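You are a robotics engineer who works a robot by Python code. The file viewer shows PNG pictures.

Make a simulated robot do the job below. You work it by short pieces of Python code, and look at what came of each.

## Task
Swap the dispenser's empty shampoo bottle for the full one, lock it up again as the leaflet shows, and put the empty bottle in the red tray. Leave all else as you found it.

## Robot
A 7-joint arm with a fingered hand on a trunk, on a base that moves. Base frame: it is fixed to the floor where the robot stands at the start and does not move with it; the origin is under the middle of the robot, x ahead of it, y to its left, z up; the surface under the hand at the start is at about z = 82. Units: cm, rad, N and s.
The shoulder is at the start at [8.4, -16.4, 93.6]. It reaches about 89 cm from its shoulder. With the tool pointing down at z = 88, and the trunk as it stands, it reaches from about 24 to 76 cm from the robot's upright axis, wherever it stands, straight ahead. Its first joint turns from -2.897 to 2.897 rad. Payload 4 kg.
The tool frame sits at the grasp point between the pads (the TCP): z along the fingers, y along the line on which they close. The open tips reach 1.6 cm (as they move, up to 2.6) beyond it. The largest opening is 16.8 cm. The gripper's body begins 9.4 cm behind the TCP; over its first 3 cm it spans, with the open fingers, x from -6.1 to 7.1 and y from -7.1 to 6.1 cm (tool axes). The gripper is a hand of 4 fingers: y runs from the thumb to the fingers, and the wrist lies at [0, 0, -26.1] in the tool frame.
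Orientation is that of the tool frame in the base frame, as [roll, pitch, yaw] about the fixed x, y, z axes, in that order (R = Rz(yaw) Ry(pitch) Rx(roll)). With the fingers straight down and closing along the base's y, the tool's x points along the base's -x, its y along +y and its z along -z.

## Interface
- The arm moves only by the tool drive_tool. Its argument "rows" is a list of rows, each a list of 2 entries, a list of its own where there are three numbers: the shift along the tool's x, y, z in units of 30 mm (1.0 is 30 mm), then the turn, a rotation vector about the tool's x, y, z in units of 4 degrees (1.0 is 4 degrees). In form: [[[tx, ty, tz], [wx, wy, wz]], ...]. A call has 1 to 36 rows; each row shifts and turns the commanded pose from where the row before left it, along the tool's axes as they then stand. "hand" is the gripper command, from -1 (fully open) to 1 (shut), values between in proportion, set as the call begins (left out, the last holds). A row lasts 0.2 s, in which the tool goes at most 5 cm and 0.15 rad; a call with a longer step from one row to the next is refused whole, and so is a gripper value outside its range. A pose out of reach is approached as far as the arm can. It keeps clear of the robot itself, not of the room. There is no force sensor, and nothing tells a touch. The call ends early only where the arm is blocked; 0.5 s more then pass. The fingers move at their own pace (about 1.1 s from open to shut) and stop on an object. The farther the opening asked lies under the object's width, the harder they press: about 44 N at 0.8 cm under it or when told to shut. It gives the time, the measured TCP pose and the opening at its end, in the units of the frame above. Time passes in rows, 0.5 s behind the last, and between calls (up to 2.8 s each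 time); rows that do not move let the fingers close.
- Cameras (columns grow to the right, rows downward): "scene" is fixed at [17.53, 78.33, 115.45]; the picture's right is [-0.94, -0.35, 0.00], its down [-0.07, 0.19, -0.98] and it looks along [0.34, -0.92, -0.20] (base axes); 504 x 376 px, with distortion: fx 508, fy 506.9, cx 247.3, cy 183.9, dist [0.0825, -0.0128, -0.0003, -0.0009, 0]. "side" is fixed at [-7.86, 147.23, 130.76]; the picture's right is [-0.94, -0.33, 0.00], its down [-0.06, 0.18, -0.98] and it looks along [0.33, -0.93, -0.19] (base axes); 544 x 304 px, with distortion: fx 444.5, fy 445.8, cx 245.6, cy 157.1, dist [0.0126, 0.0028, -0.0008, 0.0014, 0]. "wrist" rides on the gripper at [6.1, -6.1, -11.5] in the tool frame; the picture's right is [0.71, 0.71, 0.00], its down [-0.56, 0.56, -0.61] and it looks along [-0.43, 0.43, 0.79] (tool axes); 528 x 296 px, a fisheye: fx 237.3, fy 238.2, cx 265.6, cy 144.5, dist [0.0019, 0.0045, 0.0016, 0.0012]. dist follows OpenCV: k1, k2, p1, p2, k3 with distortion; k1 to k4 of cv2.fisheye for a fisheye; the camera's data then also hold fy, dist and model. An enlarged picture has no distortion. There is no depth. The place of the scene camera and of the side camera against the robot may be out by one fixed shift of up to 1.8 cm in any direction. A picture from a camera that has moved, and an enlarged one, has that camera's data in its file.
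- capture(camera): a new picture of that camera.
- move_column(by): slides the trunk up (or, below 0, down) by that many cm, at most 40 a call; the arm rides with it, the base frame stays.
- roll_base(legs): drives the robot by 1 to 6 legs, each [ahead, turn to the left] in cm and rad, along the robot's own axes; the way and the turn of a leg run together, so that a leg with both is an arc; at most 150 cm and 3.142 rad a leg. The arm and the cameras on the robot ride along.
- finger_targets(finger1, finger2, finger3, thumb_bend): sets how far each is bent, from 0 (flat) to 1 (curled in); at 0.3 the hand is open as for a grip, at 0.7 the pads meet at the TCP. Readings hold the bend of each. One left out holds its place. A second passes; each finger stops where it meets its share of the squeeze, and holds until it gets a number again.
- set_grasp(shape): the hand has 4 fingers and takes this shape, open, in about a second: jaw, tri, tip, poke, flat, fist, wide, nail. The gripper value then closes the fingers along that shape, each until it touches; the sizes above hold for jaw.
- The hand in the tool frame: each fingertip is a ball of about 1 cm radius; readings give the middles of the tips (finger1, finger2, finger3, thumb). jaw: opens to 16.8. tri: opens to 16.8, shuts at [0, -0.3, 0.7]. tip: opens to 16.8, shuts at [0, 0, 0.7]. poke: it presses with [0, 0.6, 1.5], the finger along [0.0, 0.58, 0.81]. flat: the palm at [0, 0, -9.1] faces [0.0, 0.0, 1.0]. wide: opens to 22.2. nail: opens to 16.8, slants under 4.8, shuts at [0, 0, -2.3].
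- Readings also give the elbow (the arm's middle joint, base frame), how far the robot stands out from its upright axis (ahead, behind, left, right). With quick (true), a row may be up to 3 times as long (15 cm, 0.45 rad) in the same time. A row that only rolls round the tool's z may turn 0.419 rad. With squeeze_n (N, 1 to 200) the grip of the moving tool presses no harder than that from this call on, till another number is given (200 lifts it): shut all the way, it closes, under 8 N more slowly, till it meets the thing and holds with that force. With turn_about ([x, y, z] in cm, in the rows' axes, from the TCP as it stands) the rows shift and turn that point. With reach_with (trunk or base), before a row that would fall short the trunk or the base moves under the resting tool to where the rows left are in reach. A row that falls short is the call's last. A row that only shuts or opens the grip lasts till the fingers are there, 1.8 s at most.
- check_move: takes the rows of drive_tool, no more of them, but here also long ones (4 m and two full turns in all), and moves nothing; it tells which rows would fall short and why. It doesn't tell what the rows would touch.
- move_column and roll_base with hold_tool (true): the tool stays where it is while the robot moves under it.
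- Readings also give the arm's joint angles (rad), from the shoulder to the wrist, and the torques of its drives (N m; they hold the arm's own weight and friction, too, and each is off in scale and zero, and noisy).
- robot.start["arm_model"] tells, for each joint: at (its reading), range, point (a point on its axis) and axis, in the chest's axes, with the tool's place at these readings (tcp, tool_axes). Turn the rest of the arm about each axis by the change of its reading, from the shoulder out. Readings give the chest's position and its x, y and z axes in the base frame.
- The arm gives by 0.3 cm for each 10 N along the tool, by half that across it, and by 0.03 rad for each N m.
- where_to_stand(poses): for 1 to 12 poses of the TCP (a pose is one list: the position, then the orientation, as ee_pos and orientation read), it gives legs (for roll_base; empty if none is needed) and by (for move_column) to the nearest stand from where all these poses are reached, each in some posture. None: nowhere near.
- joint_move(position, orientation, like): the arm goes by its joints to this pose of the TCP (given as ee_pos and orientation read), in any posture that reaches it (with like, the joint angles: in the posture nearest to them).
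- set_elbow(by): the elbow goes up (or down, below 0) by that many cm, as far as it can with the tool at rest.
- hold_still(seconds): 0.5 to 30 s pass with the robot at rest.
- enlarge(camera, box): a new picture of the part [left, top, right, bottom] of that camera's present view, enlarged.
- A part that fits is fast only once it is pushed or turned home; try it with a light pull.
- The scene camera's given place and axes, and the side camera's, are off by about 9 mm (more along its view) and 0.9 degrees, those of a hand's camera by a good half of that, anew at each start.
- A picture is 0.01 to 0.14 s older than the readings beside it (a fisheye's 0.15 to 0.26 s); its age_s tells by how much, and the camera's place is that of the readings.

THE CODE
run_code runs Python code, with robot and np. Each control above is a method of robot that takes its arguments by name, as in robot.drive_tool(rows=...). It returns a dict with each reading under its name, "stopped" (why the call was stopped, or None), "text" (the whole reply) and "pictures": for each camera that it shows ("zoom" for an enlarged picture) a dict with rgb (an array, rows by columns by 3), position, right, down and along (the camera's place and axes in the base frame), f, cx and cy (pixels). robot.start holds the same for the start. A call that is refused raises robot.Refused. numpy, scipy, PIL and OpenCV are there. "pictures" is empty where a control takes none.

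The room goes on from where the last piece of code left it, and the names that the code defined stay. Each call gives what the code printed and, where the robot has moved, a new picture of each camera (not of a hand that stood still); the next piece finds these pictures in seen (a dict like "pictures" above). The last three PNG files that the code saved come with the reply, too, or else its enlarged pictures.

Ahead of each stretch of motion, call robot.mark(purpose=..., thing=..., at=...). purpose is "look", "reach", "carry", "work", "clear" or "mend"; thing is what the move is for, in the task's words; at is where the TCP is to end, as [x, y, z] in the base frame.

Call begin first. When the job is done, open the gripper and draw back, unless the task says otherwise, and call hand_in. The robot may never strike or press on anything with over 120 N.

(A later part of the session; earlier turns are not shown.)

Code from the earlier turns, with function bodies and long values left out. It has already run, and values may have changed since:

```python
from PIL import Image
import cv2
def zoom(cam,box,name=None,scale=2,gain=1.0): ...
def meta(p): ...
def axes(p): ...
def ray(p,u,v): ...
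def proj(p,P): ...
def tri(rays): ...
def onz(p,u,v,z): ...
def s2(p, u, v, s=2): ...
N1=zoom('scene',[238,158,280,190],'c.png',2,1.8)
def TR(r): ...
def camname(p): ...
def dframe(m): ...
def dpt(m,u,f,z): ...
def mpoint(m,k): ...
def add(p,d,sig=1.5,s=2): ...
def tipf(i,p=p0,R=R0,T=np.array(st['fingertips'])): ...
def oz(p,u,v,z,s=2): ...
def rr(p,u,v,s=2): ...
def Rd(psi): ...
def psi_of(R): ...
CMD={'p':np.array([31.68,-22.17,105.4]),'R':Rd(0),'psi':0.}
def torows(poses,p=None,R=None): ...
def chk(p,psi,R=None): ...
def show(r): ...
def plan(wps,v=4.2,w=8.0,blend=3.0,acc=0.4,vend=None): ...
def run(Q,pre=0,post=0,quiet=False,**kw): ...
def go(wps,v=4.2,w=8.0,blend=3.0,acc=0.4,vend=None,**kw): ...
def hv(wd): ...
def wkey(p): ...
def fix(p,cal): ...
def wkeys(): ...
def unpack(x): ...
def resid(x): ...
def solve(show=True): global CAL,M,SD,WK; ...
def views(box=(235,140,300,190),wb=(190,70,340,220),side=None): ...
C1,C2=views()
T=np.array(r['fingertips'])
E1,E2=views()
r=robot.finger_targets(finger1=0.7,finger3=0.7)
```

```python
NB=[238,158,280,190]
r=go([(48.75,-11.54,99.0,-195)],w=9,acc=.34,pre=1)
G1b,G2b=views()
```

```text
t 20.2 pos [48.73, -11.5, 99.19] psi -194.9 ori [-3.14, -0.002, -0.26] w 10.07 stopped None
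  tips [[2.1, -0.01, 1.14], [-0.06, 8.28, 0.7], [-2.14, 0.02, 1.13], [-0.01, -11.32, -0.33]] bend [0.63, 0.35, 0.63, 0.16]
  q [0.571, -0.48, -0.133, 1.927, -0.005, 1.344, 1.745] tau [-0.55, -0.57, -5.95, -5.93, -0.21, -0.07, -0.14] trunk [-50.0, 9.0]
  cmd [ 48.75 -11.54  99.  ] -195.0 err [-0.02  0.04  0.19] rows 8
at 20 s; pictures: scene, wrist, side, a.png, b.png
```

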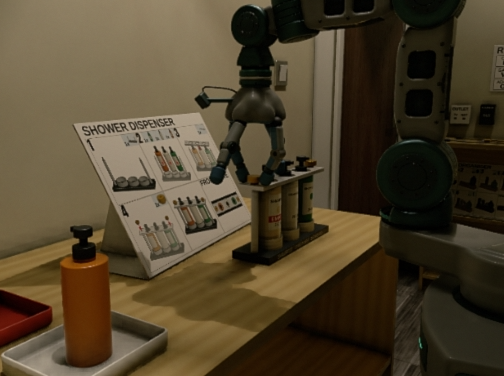

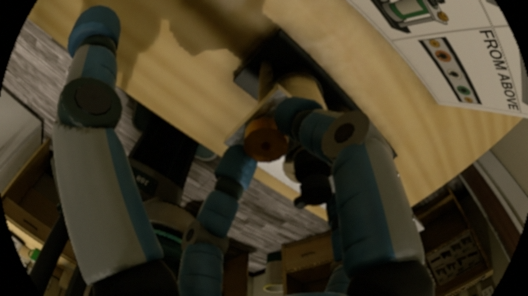

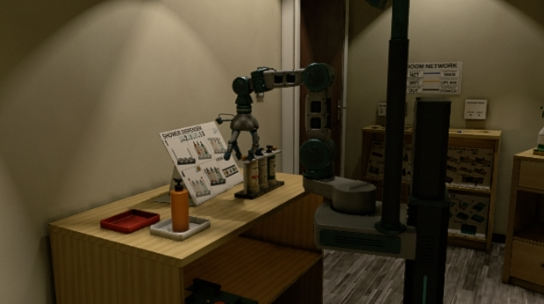

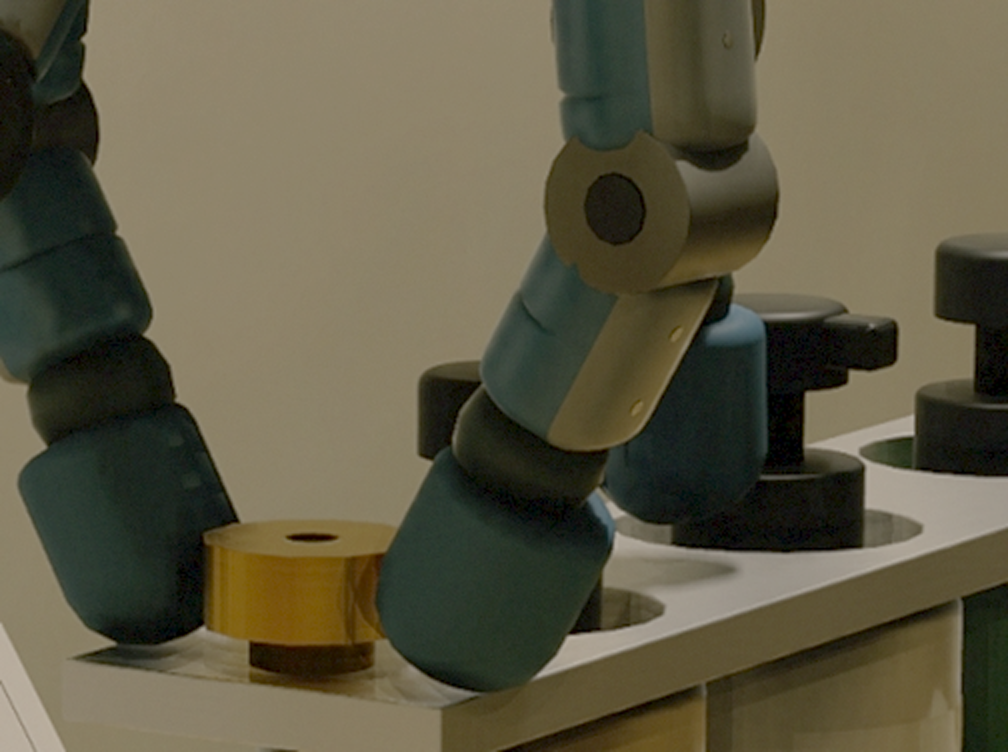

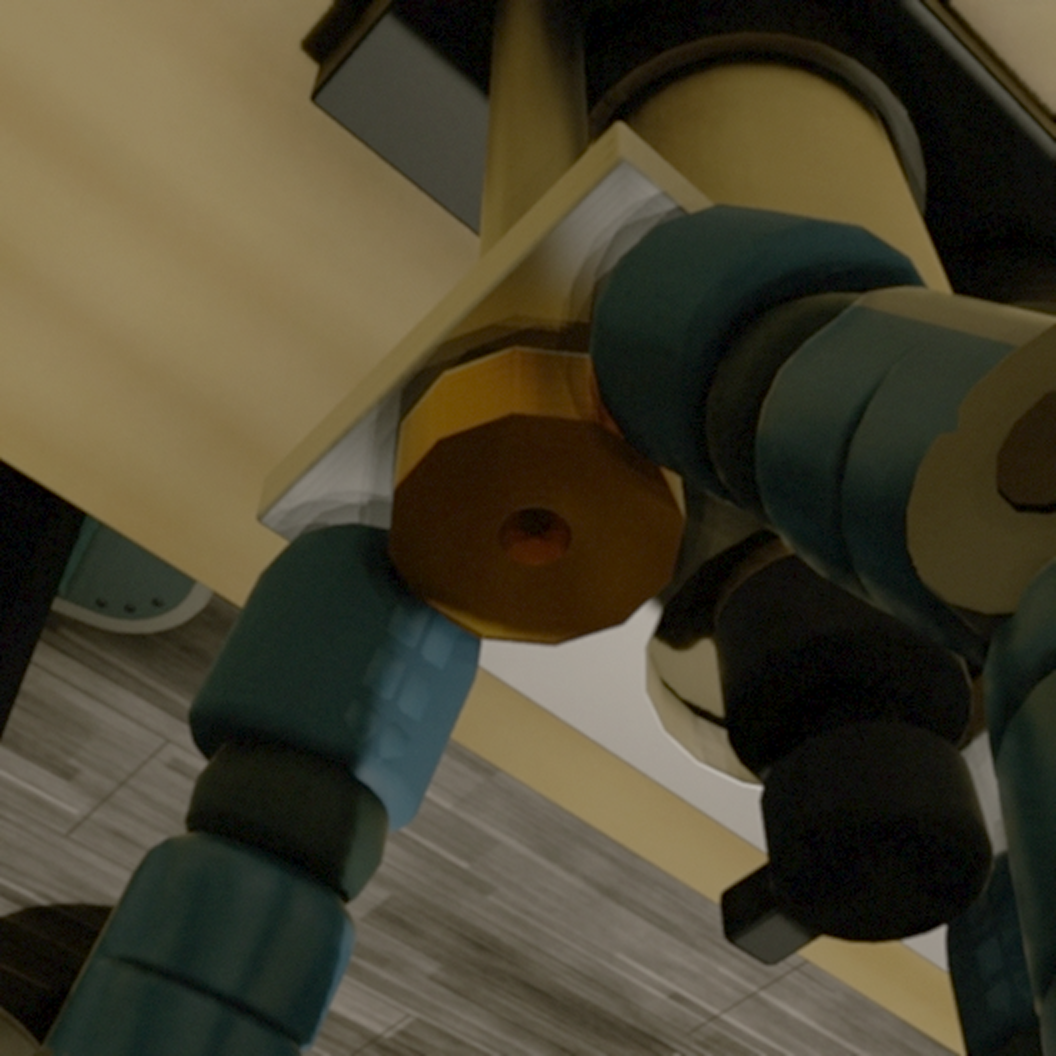

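```python
r=go([(48.75,-11.54,99.5,-150)],w=8,acc=.34)
G1c,G2c=views()
def shift(a,b,box):
    l,t,r_,bt=box
    A=cv2.cvtColor(a['rgb'],cv2.COLOR_RGB2GRAY).astype(np.float32);B=cv2.cvtColor(b['rgb'],cv2.COLOR_RGB2GRAY).astype(np.float32)
    A=cv2.resize(cv2.GaussianBlur(A,(0,0),.8),None,fx=8,fy=8,interpolation=cv2.INTER_CUBIC);B=cv2.resize(cv2.GaussianBlur(B,(0,0),.8),None,fx=8,fy=8,interpolation=cv2.INTER_CUBIC)
    T=A[t*4:bt*4,l*4:r_*4];m=160
    S=B[max(0,t*4-m):bt*4+m,max(0,l*4-m):r_*4+m]
    res=cv2.matchTemplate(S,T,cv2.TM_CCOEFF_NORMED);_,mx,_,loc=cv2.minMaxLoc(res)
    return ((loc[0]+max(0,l*4-m)-l*4)/4,(loc[1]+max(0,t*4-m)-t*4)/4,round(mx,3))
print(2*C1['f']/96,'px per cm');print(shift(C1,G1b,(275,525,350,552)),shift(C1,G1c,(275,525,350,552)))
```

```text
t 22.1 pos [48.73, -11.43, 99.37] psi -149.86 ori [3.14, 0.004, 0.526] w 10.07 stopped None
  tips [[2.2, -0.01, 1.13], [-0.06, 8.28, 0.7], [-2.23, 0.0, 1.18], [-0.01, -11.32, -0.33]] bend [0.63, 0.35, 0.63, 0.16]
  q [0.654, -0.614, -0.103, 1.887, 0.017, 1.36, 0.99] tau [-0.12, -0.13, -7.35, -7.82, -0.2, 0.01, -0.11] trunk [-50.0, 9.0]
  cmd [ 48.75 -11.54  99.5 ] -150.0 err [-0.02  0.11 -0.13] rows 8
79.49791666666667 px per cm
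(9.75, -0.5, 0.647) (-0.5, -1.5, 0.956)
at 22 s; pictures: scene, wrist, side, a.png, b.png
```

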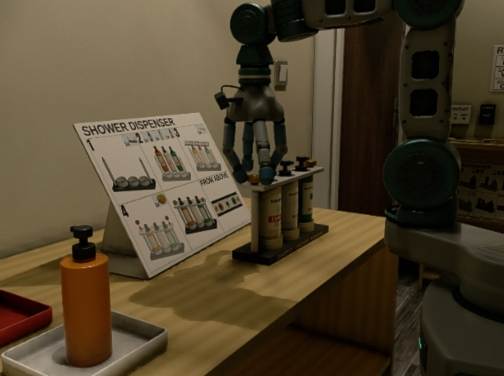

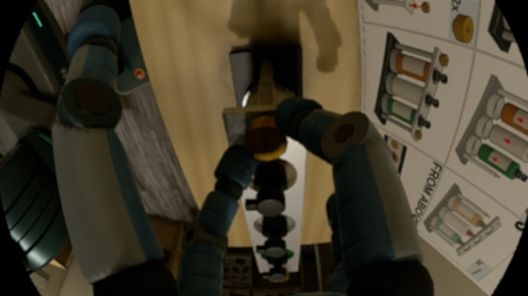

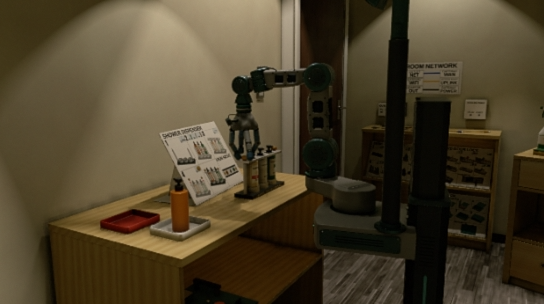

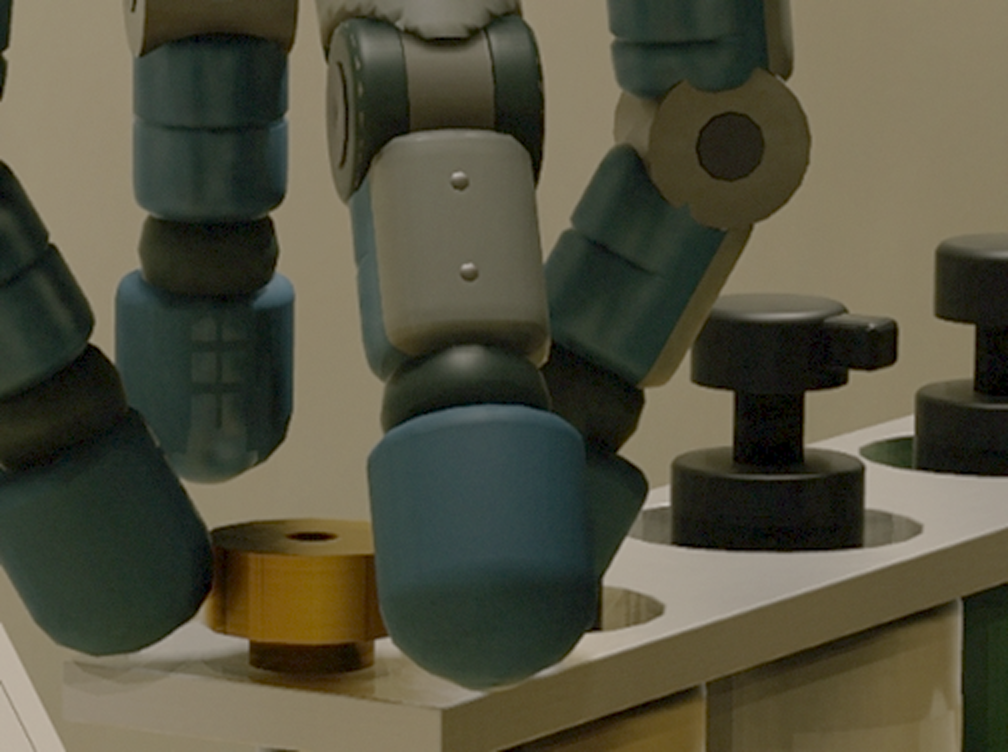

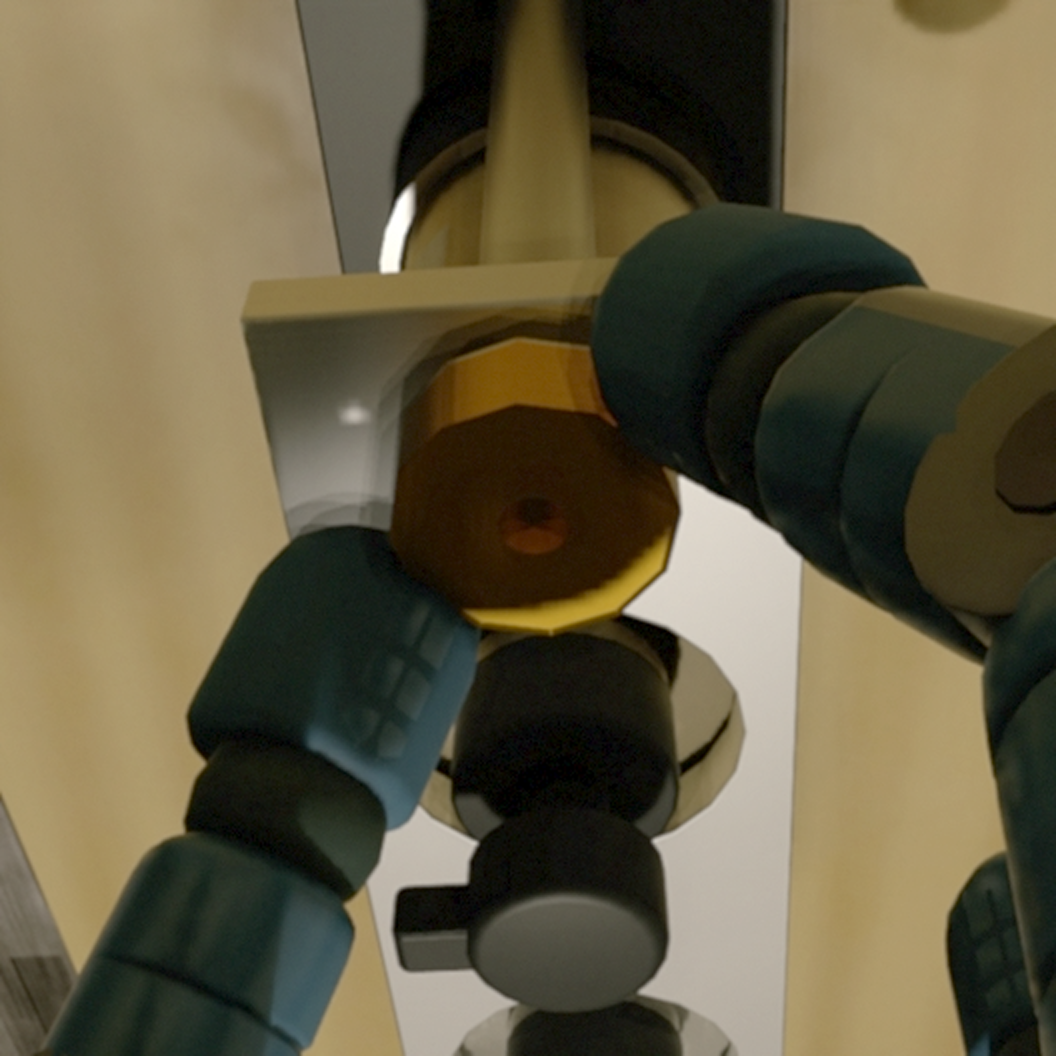

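```python
N2=zoom('scene',NB)
def g(p,gain=1.8,s=2):
    im=np.clip((p['rgb']/255.)**(1/gain)*255,0,255).astype(np.uint8);return cv2.resize(im,None,fx=s,fy=s,interpolation=cv2.INTER_CUBIC)
Image.fromarray(np.hstack([g(N1,2.2,4)[720:1400,400:1100],g(N2,2.2,4)[720:1400,400:1100]])).save('a.png')
print(2*N1['f']/96)
for b in[(345,395,460,435),(290,560,450,600),(290,600,450,660),(20,590,200,720)]:print(b,shift(N1,N2,b))
Z4=zoom('scene',[148,188,172,212],'b.png',2,1.5)
Z5=zoom('scene',[98,150,118,170],'c.png',2,1.5)
```

```text
124.40416666666665
(345, 395, 460, 435) (-0.25, -5.0, 0.602)
(290, 560, 450, 600) (-0.25, -2.25, 0.98)
(290, 600, 450, 660) (-1.75, 8.0, 0.942)
(20, 590, 200, 720) (40.0, -18.25, -0.155)
at 22 s; pictures: a.png, b.png, c.png
```

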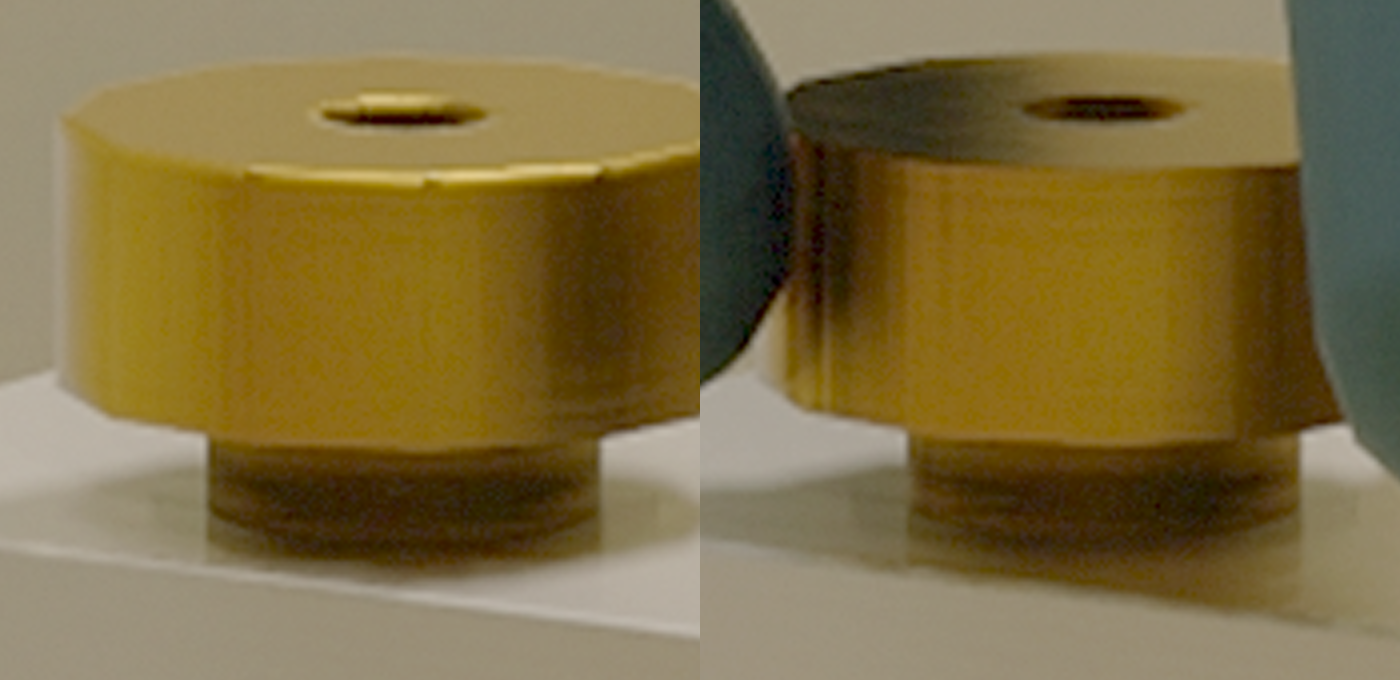

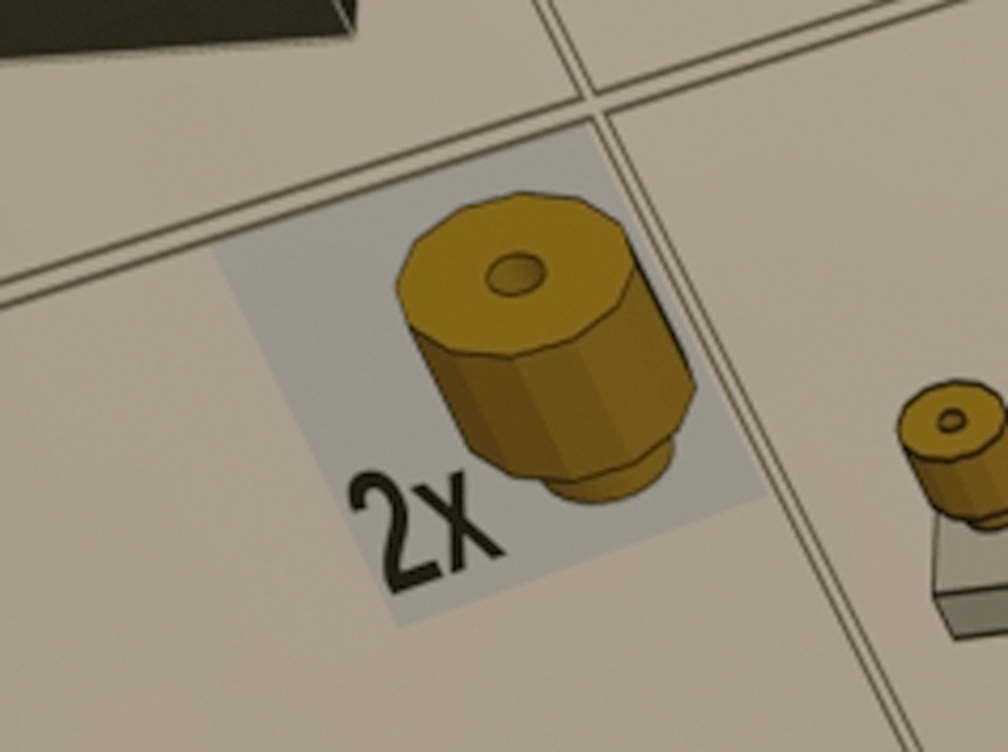

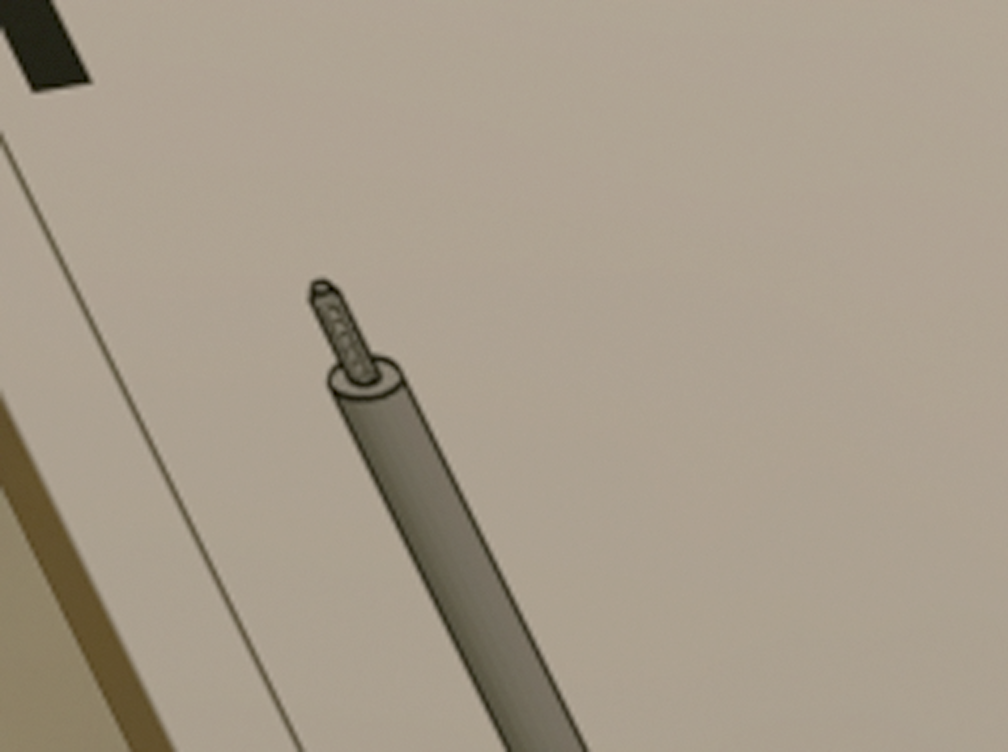

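```python
def roll(psi,z=None,xy=None,w=22,**kw):
    p=CMD['p'].copy()
    if xy is not None:p[:2]=xy
    if z is not None:p[2]=z
    pure=np.allclose(p,CMD['p'])
    if not pure: kw['quick']=True
    return go([(*p,psi)],w=w,acc=.5,quiet=True,**kw)
def brief(r,tag=''):
    T=np.array(r['fingertips']);print(tag,'t',r['time'],'err',np.round(np.array(r['ee_pos'])-CMD['p'],2),'psi',round(psi_of(TR(r)[1]),1),'f1',T[0][[0,2]],'f3',T[2][[0,2]],'tau',r['joint torques'],r['stopped'] or '')
def riseL():
    global NL
    NL=zoom('scene',NB)
    A=cv2.GaussianBlur(N2['rgb'].astype(np.float32),(0,0),.8);B=cv2.GaussianBlur(NL['rgb'].astype(np.float32),(0,0),.8)
    T=cv2.resize(A[190:296,155:215],None,fx=1,fy=8,interpolation=cv2.INTER_CUBIC);S=cv2.resize(B[90:310,155:215],None,fx=1,fy=8,interpolation=cv2.INTER_CUBIC)
    res=cv2.matchTemplate(S,T,cv2.TM_CCOEFF_NORMED)[:,0];i=res.argmax()
    return round(0.018+(100-i/8)/(N1['f']/96*.985),3),round(float(res[i]),2)
print(riseL())
nL=1;hL=0.02
def unstroke(zg,a,b,xy,pull=.5):
    robot.finger_targets(finger1=0.61,finger3=0.61)
    r=roll(a,zg,xy)
    r=robot.finger_targets(finger1=0.7,finger3=0.7);brief(r,'shut')
    r=roll(b,zg+pull,w=18);brief(r,'turn');return r
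for i in range(3):
    r=unstroke(99.0+hL,-240,-150,(48.75,-11.56));nL+=1
    h,q=riseL();print('stroke',nL,'rise',h,q)
    if h-hL>.09 or r['stopped']:break
    hL=h
Image.fromarray(g(NL)).save('a.png');zoom('wrist',[190,70,340,220],'b.png',2,1.6);
```

```text
(np.float64(0.018), 1.0)
shut t 26.3 err [-0.02 -0.25  0.08] psi -240.0 f1 [2.11 0.87] f3 [-2.19  1.  ] tau [-0.42, -0.1, -5.74, -6.67, -0.14, 0.03, -0.09] 
turn t 28.0 err [ 0.   -0.06 -0.11] psi -149.8 f1 [2.1  1.04] f3 [-2.07  1.16] tau [-0.43, 0.32, -6.79, -7.05, -0.21, 0.1, -0.07] 
stroke 2 rise 0.036 0.99
shut t 32.2 err [ 0.02 -0.04 -0.02] psi -239.9 f1 [2.17 0.86] f3 [-2.12  0.96] tau [-0.59, -0.24, -5.73, -6.53, -0.06, 0.14, -0.13] 
turn t 33.8 err [-0.11  0.    0.03] psi -149.8 f1 [2.24 1.08] f3 [-2.1   1.08] tau [-0.15, -0.3, -7.14, -7.8, -0.06, 0.1, -0.12] 
stroke 3 rise 0.057 0.99
shut t 37.9 err [-0.09  0.05 -0.07] psi -240.0 f1 [2.06 0.94] f3 [-2.17  0.88] tau [-0.36, -0.05, -5.95, -6.68, -0.14, 0.05, -0.08] 
turn t 39.5 err [-0.02 -0.12 -0.04] psi -149.7 f1 [2.12 1.08] f3 [-2.08  1.09] tau [-0.17, -0.31, -7.26, -7.63, -0.23, 0.02, -0.11] 
stroke 4 rise 0.083 0.99
at 39 s; pictures: scene, wrist, side, a.png, b.png
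```

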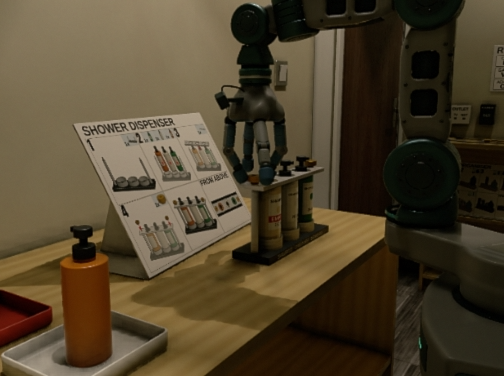

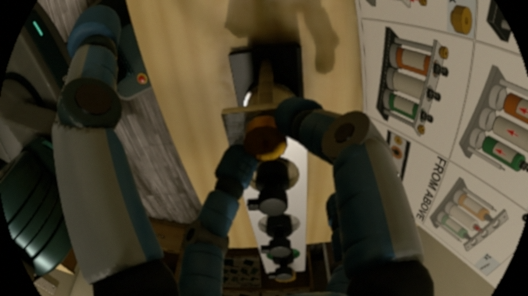

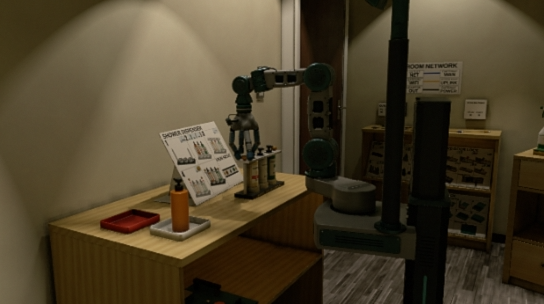

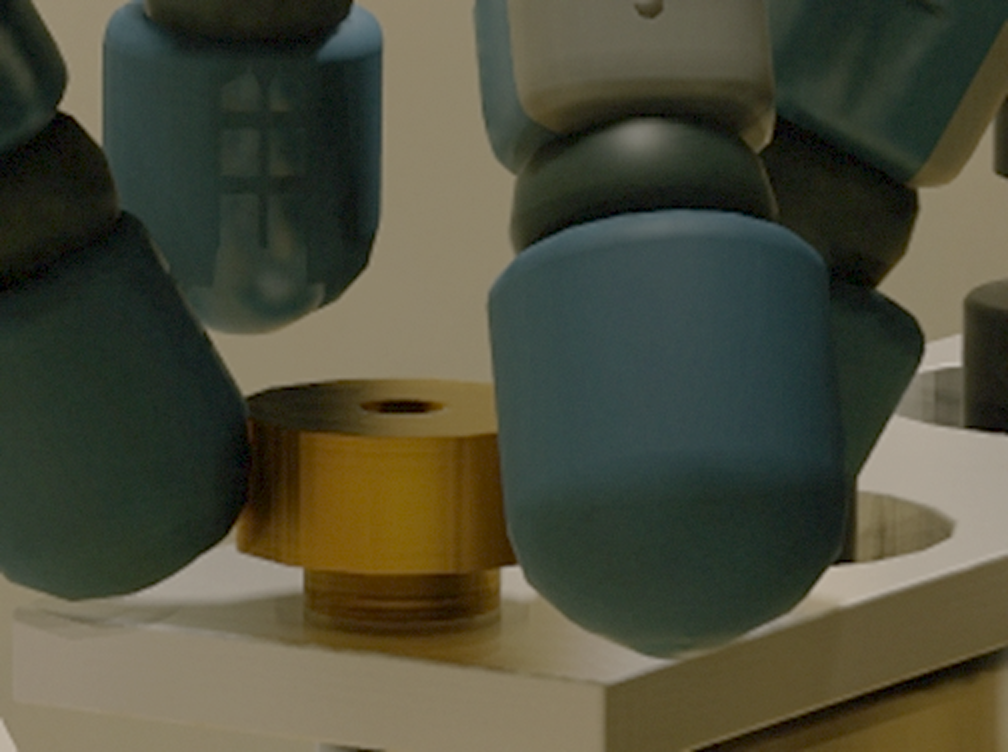

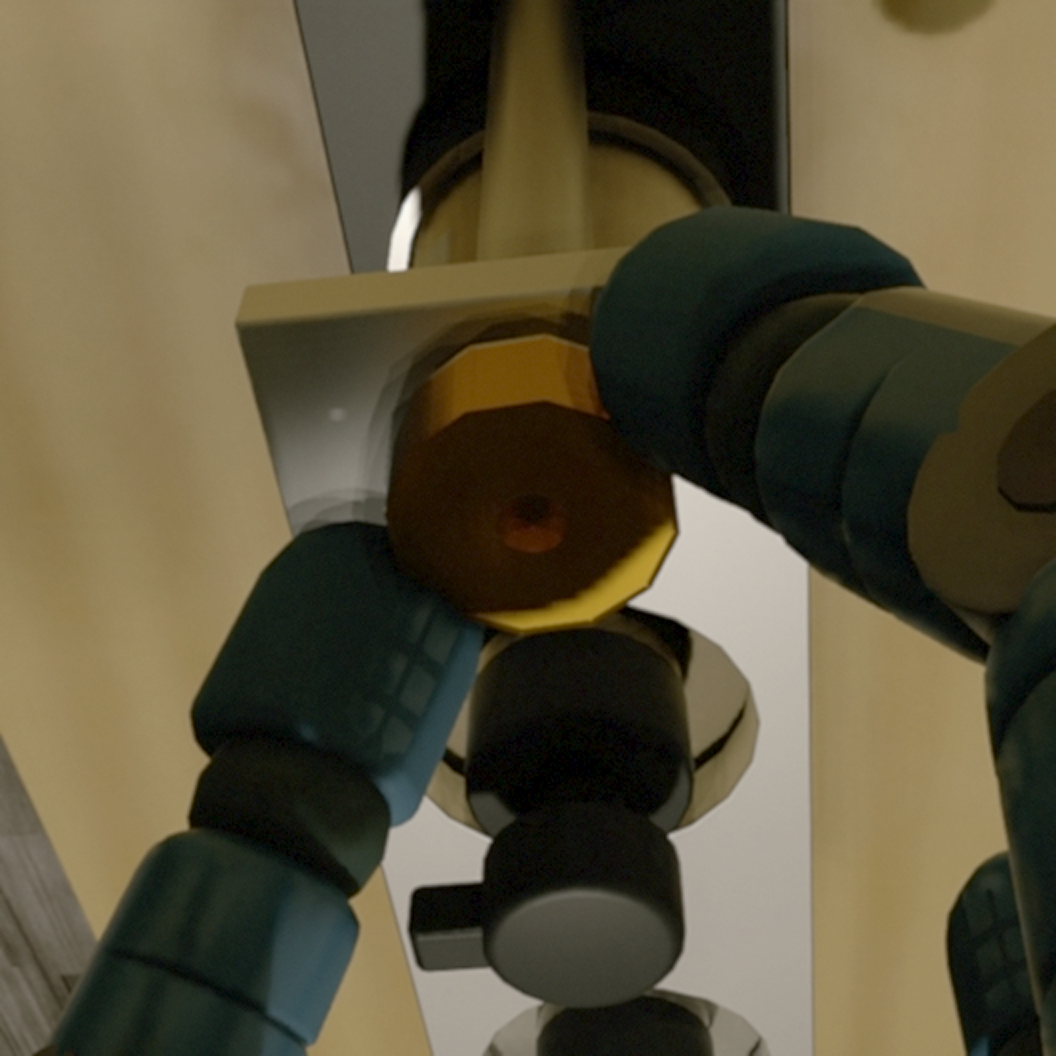

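```python
for i in range(8):
    r=unstroke(99.0+hL,-240,-150,(48.75,-11.56));nL+=1
    h,q=riseL();print('stroke',nL,'rise',h,q)
    if h-hL>.07 or r['stopped'] or q<.9:break
    hL=h
Image.fromarray(g(NL)).save('a.png');zoom('wrist',[190,70,340,220],'b.png',2,1.6);
```

```text
shut t 43.7 err [-0.02  0.    0.01] psi -240.0 f1 [2.26 0.95] f3 [-2.02  0.92] tau [-0.74, -0.2, -6.02, -6.64, -0.13, 0.1, -0.1] 
turn t 45.3 err [ 0.    0.04 -0.1 ] psi -149.9 f1 [2.17 1.13] f3 [-2.13  1.08] tau [-1.09, 0.16, -7.44, -7.46, -0.25, 0.06, -0.07] 
stroke 5 rise 0.108 0.99
shut t 49.5 err [-0.04 -0.02  0.  ] psi -240.0 f1 [2.19 1.04] f3 [-2.11  0.93] tau [-0.66, -0.22, -5.79, -6.63, -0.18, 0.12, -0.08] 
turn t 51.2 err [-0.15  0.21 -0.08] psi -149.8 f1 [2.1 1.1] f3 [-2.28  1.06] tau [-0.91, 0.33, -7.12, -7.99, -0.19, -0.47, -0.07] 
stroke 6 rise 0.124 0.99
shut t 55.3 err [-0.03  0.11  0.04] psi -239.9 f1 [2.18 1.08] f3 [-2.14  0.92] tau [-0.64, -0.22, -5.93, -6.59, -0.1, 0.19, -0.07] 
turn t 56.9 err [-0.11 -0.06 -0.13] psi -149.9 f1 [2.03 1.13] f3 [-2.11  1.14] tau [-0.17, -0.42, -7.23, -7.62, -0.07, 0.13, -0.12] 
stroke 7 rise 0.144 0.99
shut t 60.9 err [ 0.04 -0.06  0.02] psi -240.0 f1 [2.14 0.88] f3 [-2.08  0.95] tau [-0.48, -0.17, -5.95, -6.69, -0.15, 0.11, -0.1] 
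turn t 62.5 err [ 0.02  0.09 -0.29] psi -149.6 f1 [2.21 1.15] f3 [-2.11  1.06] tau [-0.04, -0.33, -7.72, -7.22, -0.06, -0.08, -0.13] 
stroke 8 rise 0.169 0.99
shut t 66.6 err [-0.08 -0.17 -0.01] psi -240.0 f1 [2.18 1.06] f3 [-2.06  0.87] tau [-0.5, -0.07, -5.95, -6.63, -0.15, 0.11, -0.1] 
turn t 68.2 err [-0.02  0.19 -0.11] psi -149.7 f1 [2.22 1.14] f3 [-2.28  1.07] tau [-0.64, 0.43, -7.3, -7.55, -0.11, 0.1, -0.04] 
stroke 9 rise 0.189 0.97
shut t 72.4 err [ 0.   -0.02 -0.01] psi -239.9 f1 [2.17 1.06] f3 [-2.16  0.85] tau [-0.42, -0.1, -5.74, -6.52, -0.14, 0.11, -0.07] 
turn t 74.0 err [-0.05 -0.02 -0.29] psi -149.7 f1 [2.16 1.11] f3 [-2.04  1.08] tau [-0.12, -0.36, -7.41, -7.58, -0.27, 0.08, -0.11] 
stroke 10 rise 0.208 0.97
shut t 78.2 err [-0.01  0.04 -0.06] psi -239.9 f1 [2.1  1.04] f3 [-2.09  0.87] tau [-0.43, -0.05, -5.69, -6.57, -0.16, 0.09, -0.08] 
turn t 79.9 err [-0.04  0.06 -0.32] psi -149.8 f1 [2.26 1.08] f3 [-2.11  1.12] tau [-0.92, 0.0, -7.23, -7.56, -0.32, 0.24, -0.08] 
stroke 11 rise 0.23 0.96
shut t 84.1 err [-0.12  0.02 -0.01] psi -240.0 f1 [2.18 0.9 ] f3 [-2.06  0.87] tau [-0.66, -0.13, -5.95, -6.68, -0.14, 0.12, -0.08] 
turn t 85.8 err [-0.08 -0.04 -0.11] psi -149.9 f1 [2.18 1.05] f3 [-2.27  1.08] tau [-0.69, 0.22, -7.63, -7.39, -0.14, -0.48, -0.06] 
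stroke 12 rise 0.251 0.98
at 86 s; pictures: scene, wrist, side, a.png, b.png
```

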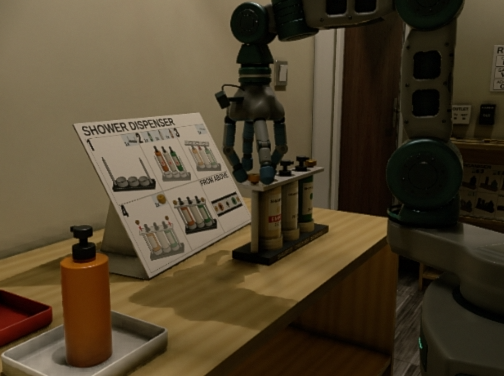

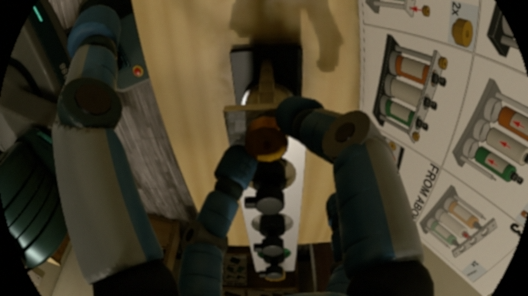

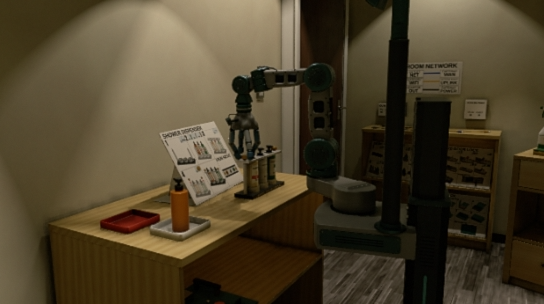

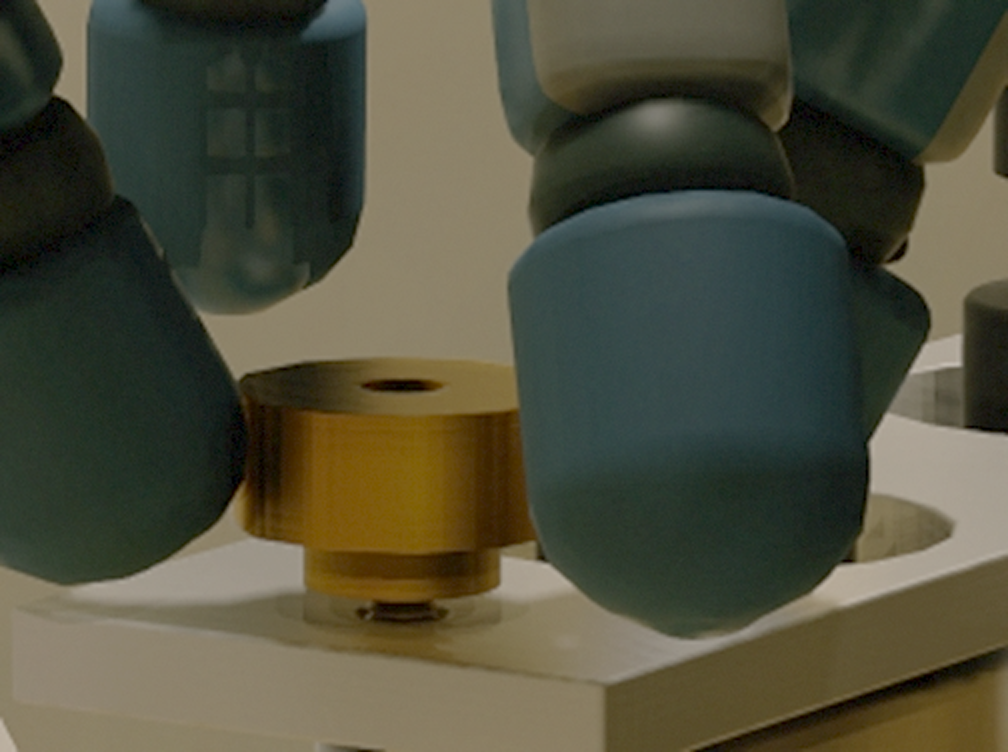

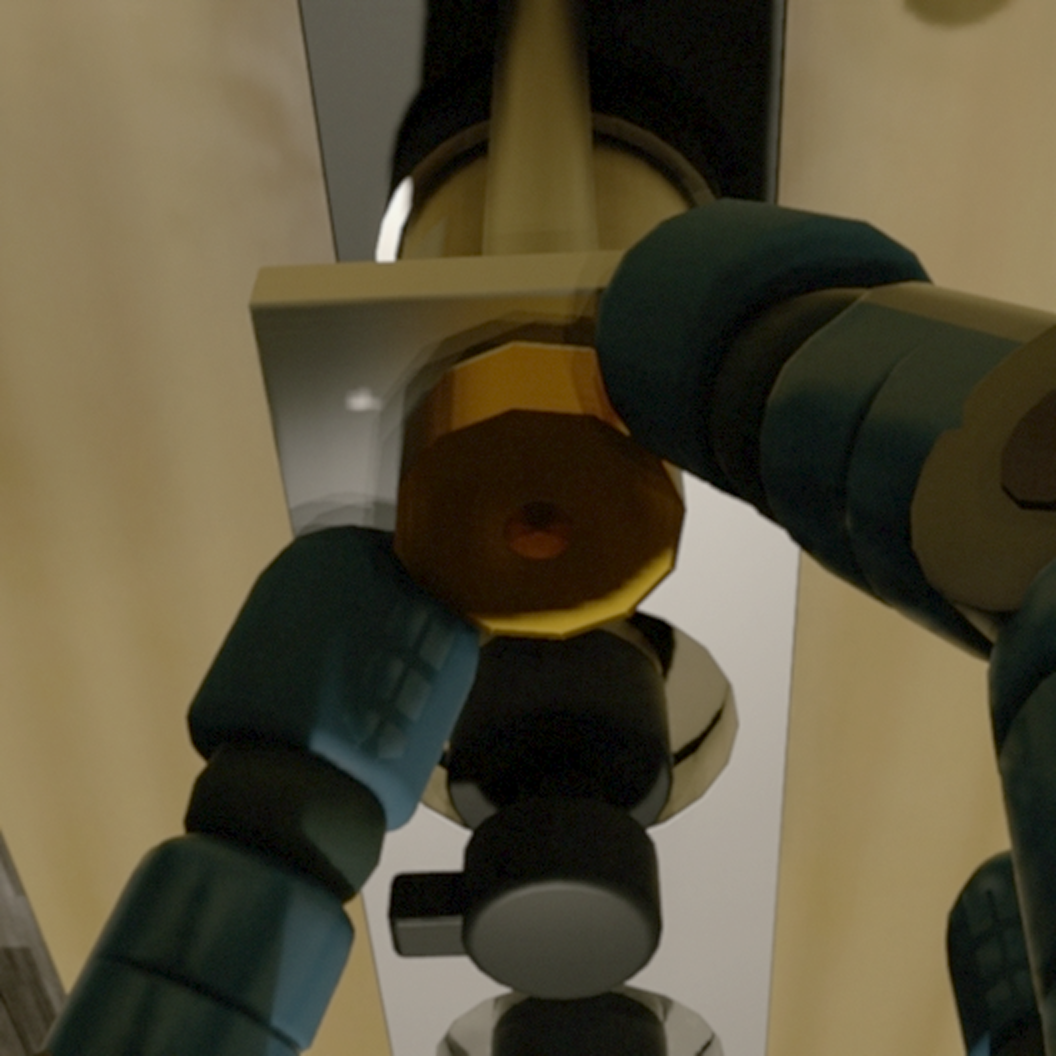

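```python
for i in range(8):
    r=unstroke(99.0+hL,-240,-150,(48.77,-11.56));nL+=1
    h,q=riseL();print('stroke',nL,'rise',h,q)
    if h-hL>.06 or r['stopped'] or q<.9:break
    hL=h
Image.fromarray(g(NL)).save('a.png');zoom('wrist',[190,70,340,220],'b.png',2,1.6);
```

```text
shut t 90.0 err [-0.17  0.1  -0.15] psi -240.0 f1 [2.2  0.96] f3 [-2.06  0.94] tau [-0.6, -0.18, -5.91, -6.51, -0.15, 0.17, -0.06] 
turn t 91.6 err [ 0.01  0.05 -0.15] psi -149.8 f1 [2.07 1.09] f3 [-2.08  1.08] tau [-0.47, -0.47, -7.44, -8.21, -0.12, -0.29, -0.12] 
stroke 13 rise 0.267 0.98
shut t 95.7 err [-0.05  0.   -0.16] psi -240.0 f1 [2.26 0.89] f3 [-2.15  0.96] tau [-0.69, -0.2, -5.96, -6.71, -0.15, 0.16, -0.08] 
turn t 97.3 err [-0.09 -0.02 -0.04] psi -149.8 f1 [2.23 1.09] f3 [-2.08  1.16] tau [-0.02, -0.15, -6.97, -7.67, -0.21, -0.03, -0.11] 
stroke 14 rise 0.291 0.98
shut t 101.4 err [ 0.    0.01 -0.1 ] psi -240.0 f1 [2.3  0.88] f3 [-2.02  0.9 ] tau [-0.78, -0.22, -6.01, -6.45, -0.17, 0.2, -0.07] 
turn t 103.0 err [-0.16  0.19 -0.25] psi -149.9 f1 [2.18 1.09] f3 [-2.09  1.02] tau [-0.49, -0.09, -7.29, -8.12, -0.06, -0.46, -0.11] 
stroke 15 rise 0.316 0.97
shut t 107.2 err [-0.09 -0.03 -0.03] psi -240.0 f1 [2.17 1.08] f3 [-2.22  0.96] tau [-0.48, -0.08, -5.77, -6.47, -0.16, 0.05, -0.1] 
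turn t 108.8 err [-0.12  0.12 -0.25] psi -149.7 f1 [2.14 1.15] f3 [-2.15  1.11] tau [-0.35, -0.36, -7.42, -7.96, -0.16, -0.02, -0.13] 
stroke 16 rise 0.332 0.97
shut t 112.9 err [-0.01 -0.07 -0.15] psi -239.9 f1 [2.13 0.87] f3 [-2.1   0.93] tau [-0.35, -0.08, -5.95, -6.66, -0.12, 0.06, -0.09] 
turn t 114.5 err [-0.13 -0.06 -0.11] psi -149.8 f1 [2.2  1.12] f3 [-2.21  1.09] tau [-0.46, -0.21, -7.23, -7.49, -0.04, 0.13, -0.11] 
stroke 17 rise 0.357 0.98
shut t 118.7 err [-0.02  0.05  0.  ] psi -240.0 f1 [2.19 0.9 ] f3 [-2.12  0.93] tau [-0.53, -0.12, -5.8, -6.46, -0.19, 0.13, -0.09] 
turn t 120.3 err [ 0.07  0.04 -0.38] psi -149.8 f1 [2.1  1.06] f3 [-2.09  1.06] tau [-0.34, -0.54, -7.89, -7.34, -0.18, 0.06, -0.15] 
stroke 18 rise 0.369 0.97
shut t 124.6 err [-0.11 -0.04 -0.16] psi -240.0 f1 [2.1  0.92] f3 [-2.08  0.97] tau [-0.51, -0.07, -5.78, -6.58, -0.17, 0.13, -0.06] 
turn t 126.2 err [-0.06  0.04 -0.35] psi -149.6 f1 [2.18 1.11] f3 [-1.98  1.09] tau [-0.07, -0.22, -7.02, -7.28, -0.2, 0.04, -0.09] 
stroke 19 rise 0.442 0.96
at 126 s; pictures: scene, wrist, side, a.png, b.png
```

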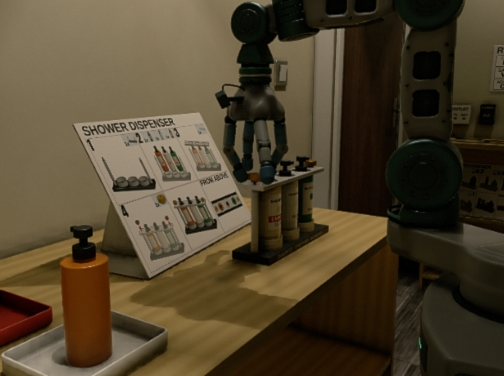

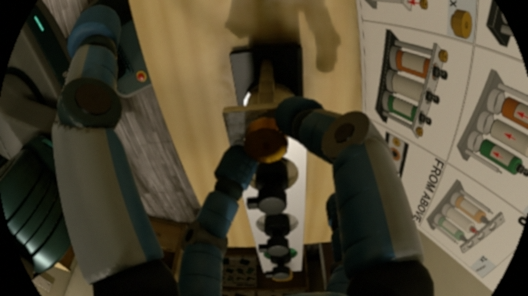

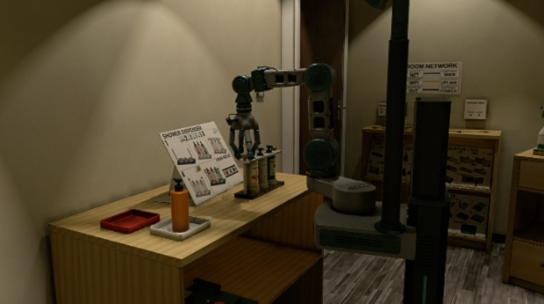

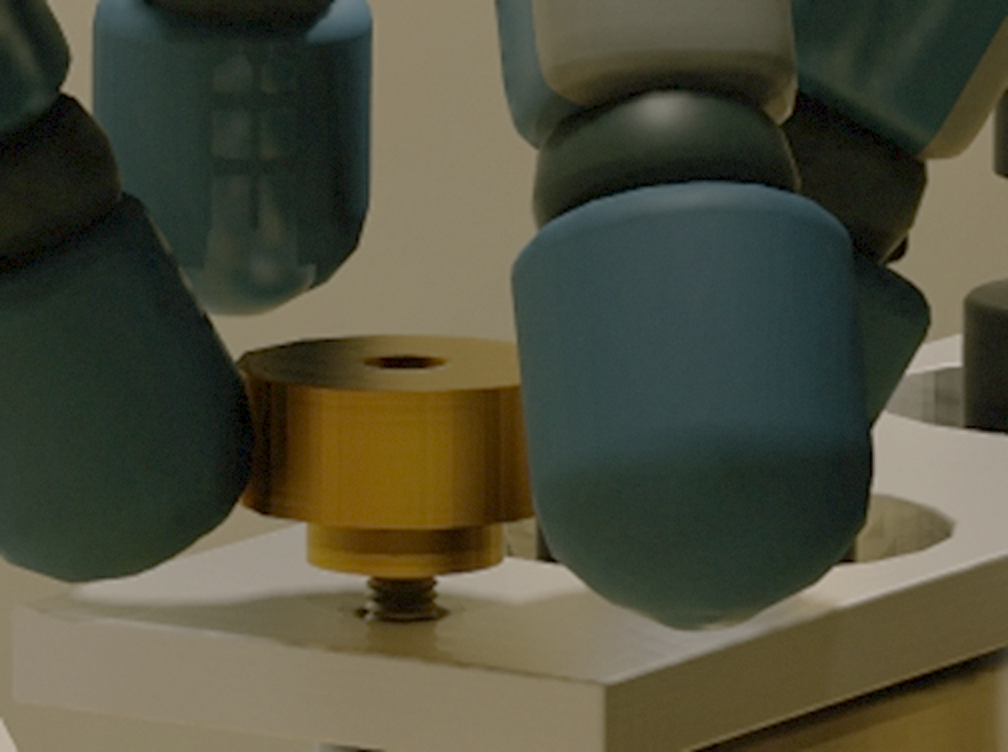

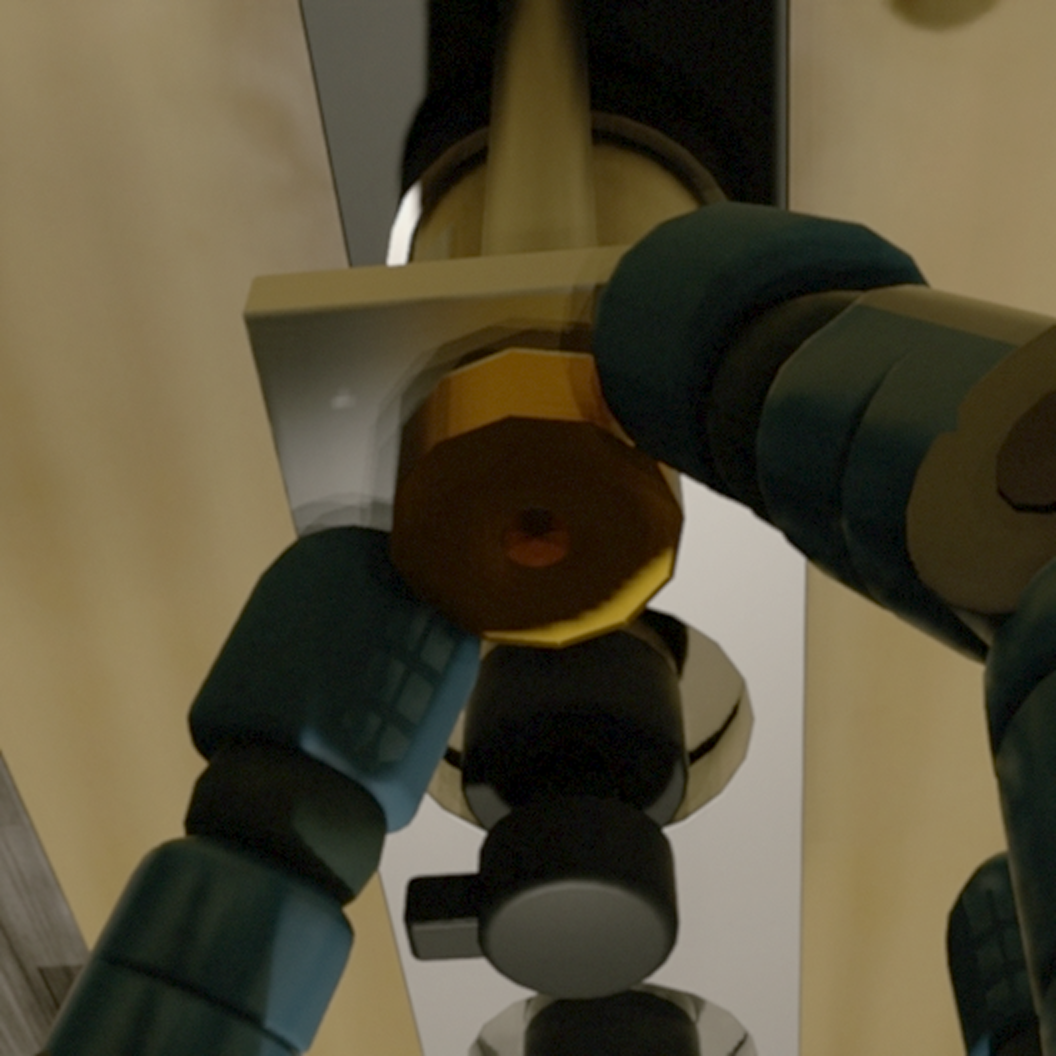

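```python
robot.mark(purpose='carry',thing='left thumb nut',at=[48.77,-11.56,100.2])
print(CMD['p'])
r=go([(48.77,-11.56,CMD['p'][2]+.3,-150)],v=.3,acc=.5,post=1)
print(riseL());REF_L=zoom('wrist',[190,70,340,220],'b.png',2,1.6);rREF=r
Image.fromarray(g(NL)).save('a.png')
```

```text
[ 48.77  -11.56   99.869]
t 126.8 pos [48.78, -11.53, 99.85] psi -149.92 ori [-3.141, 0.0, 0.525] w 10.09 stopped None
  tips [[2.18, 0.05, 1.11], [-0.06, 8.28, 0.7], [-1.98, 0.05, 1.09], [-0.01, -11.32, -0.33]] bend [0.63, 0.35, 0.63, 0.16]
  q [0.682, -0.648, -0.094, 1.859, 0.0, 1.377, 1.011] tau [-0.7, 0.14, -7.24, -7.07, -0.11, 0.15, -0.07] trunk [-50.0, 9.0]
  cmd [ 48.77  -11.56  100.169] -150.0 err [ 0.01   0.03  -0.319] rows 3
(np.float64(0.73), 0.97)
at 127 s; pictures: scene, wrist, side, b.png, a.png
```

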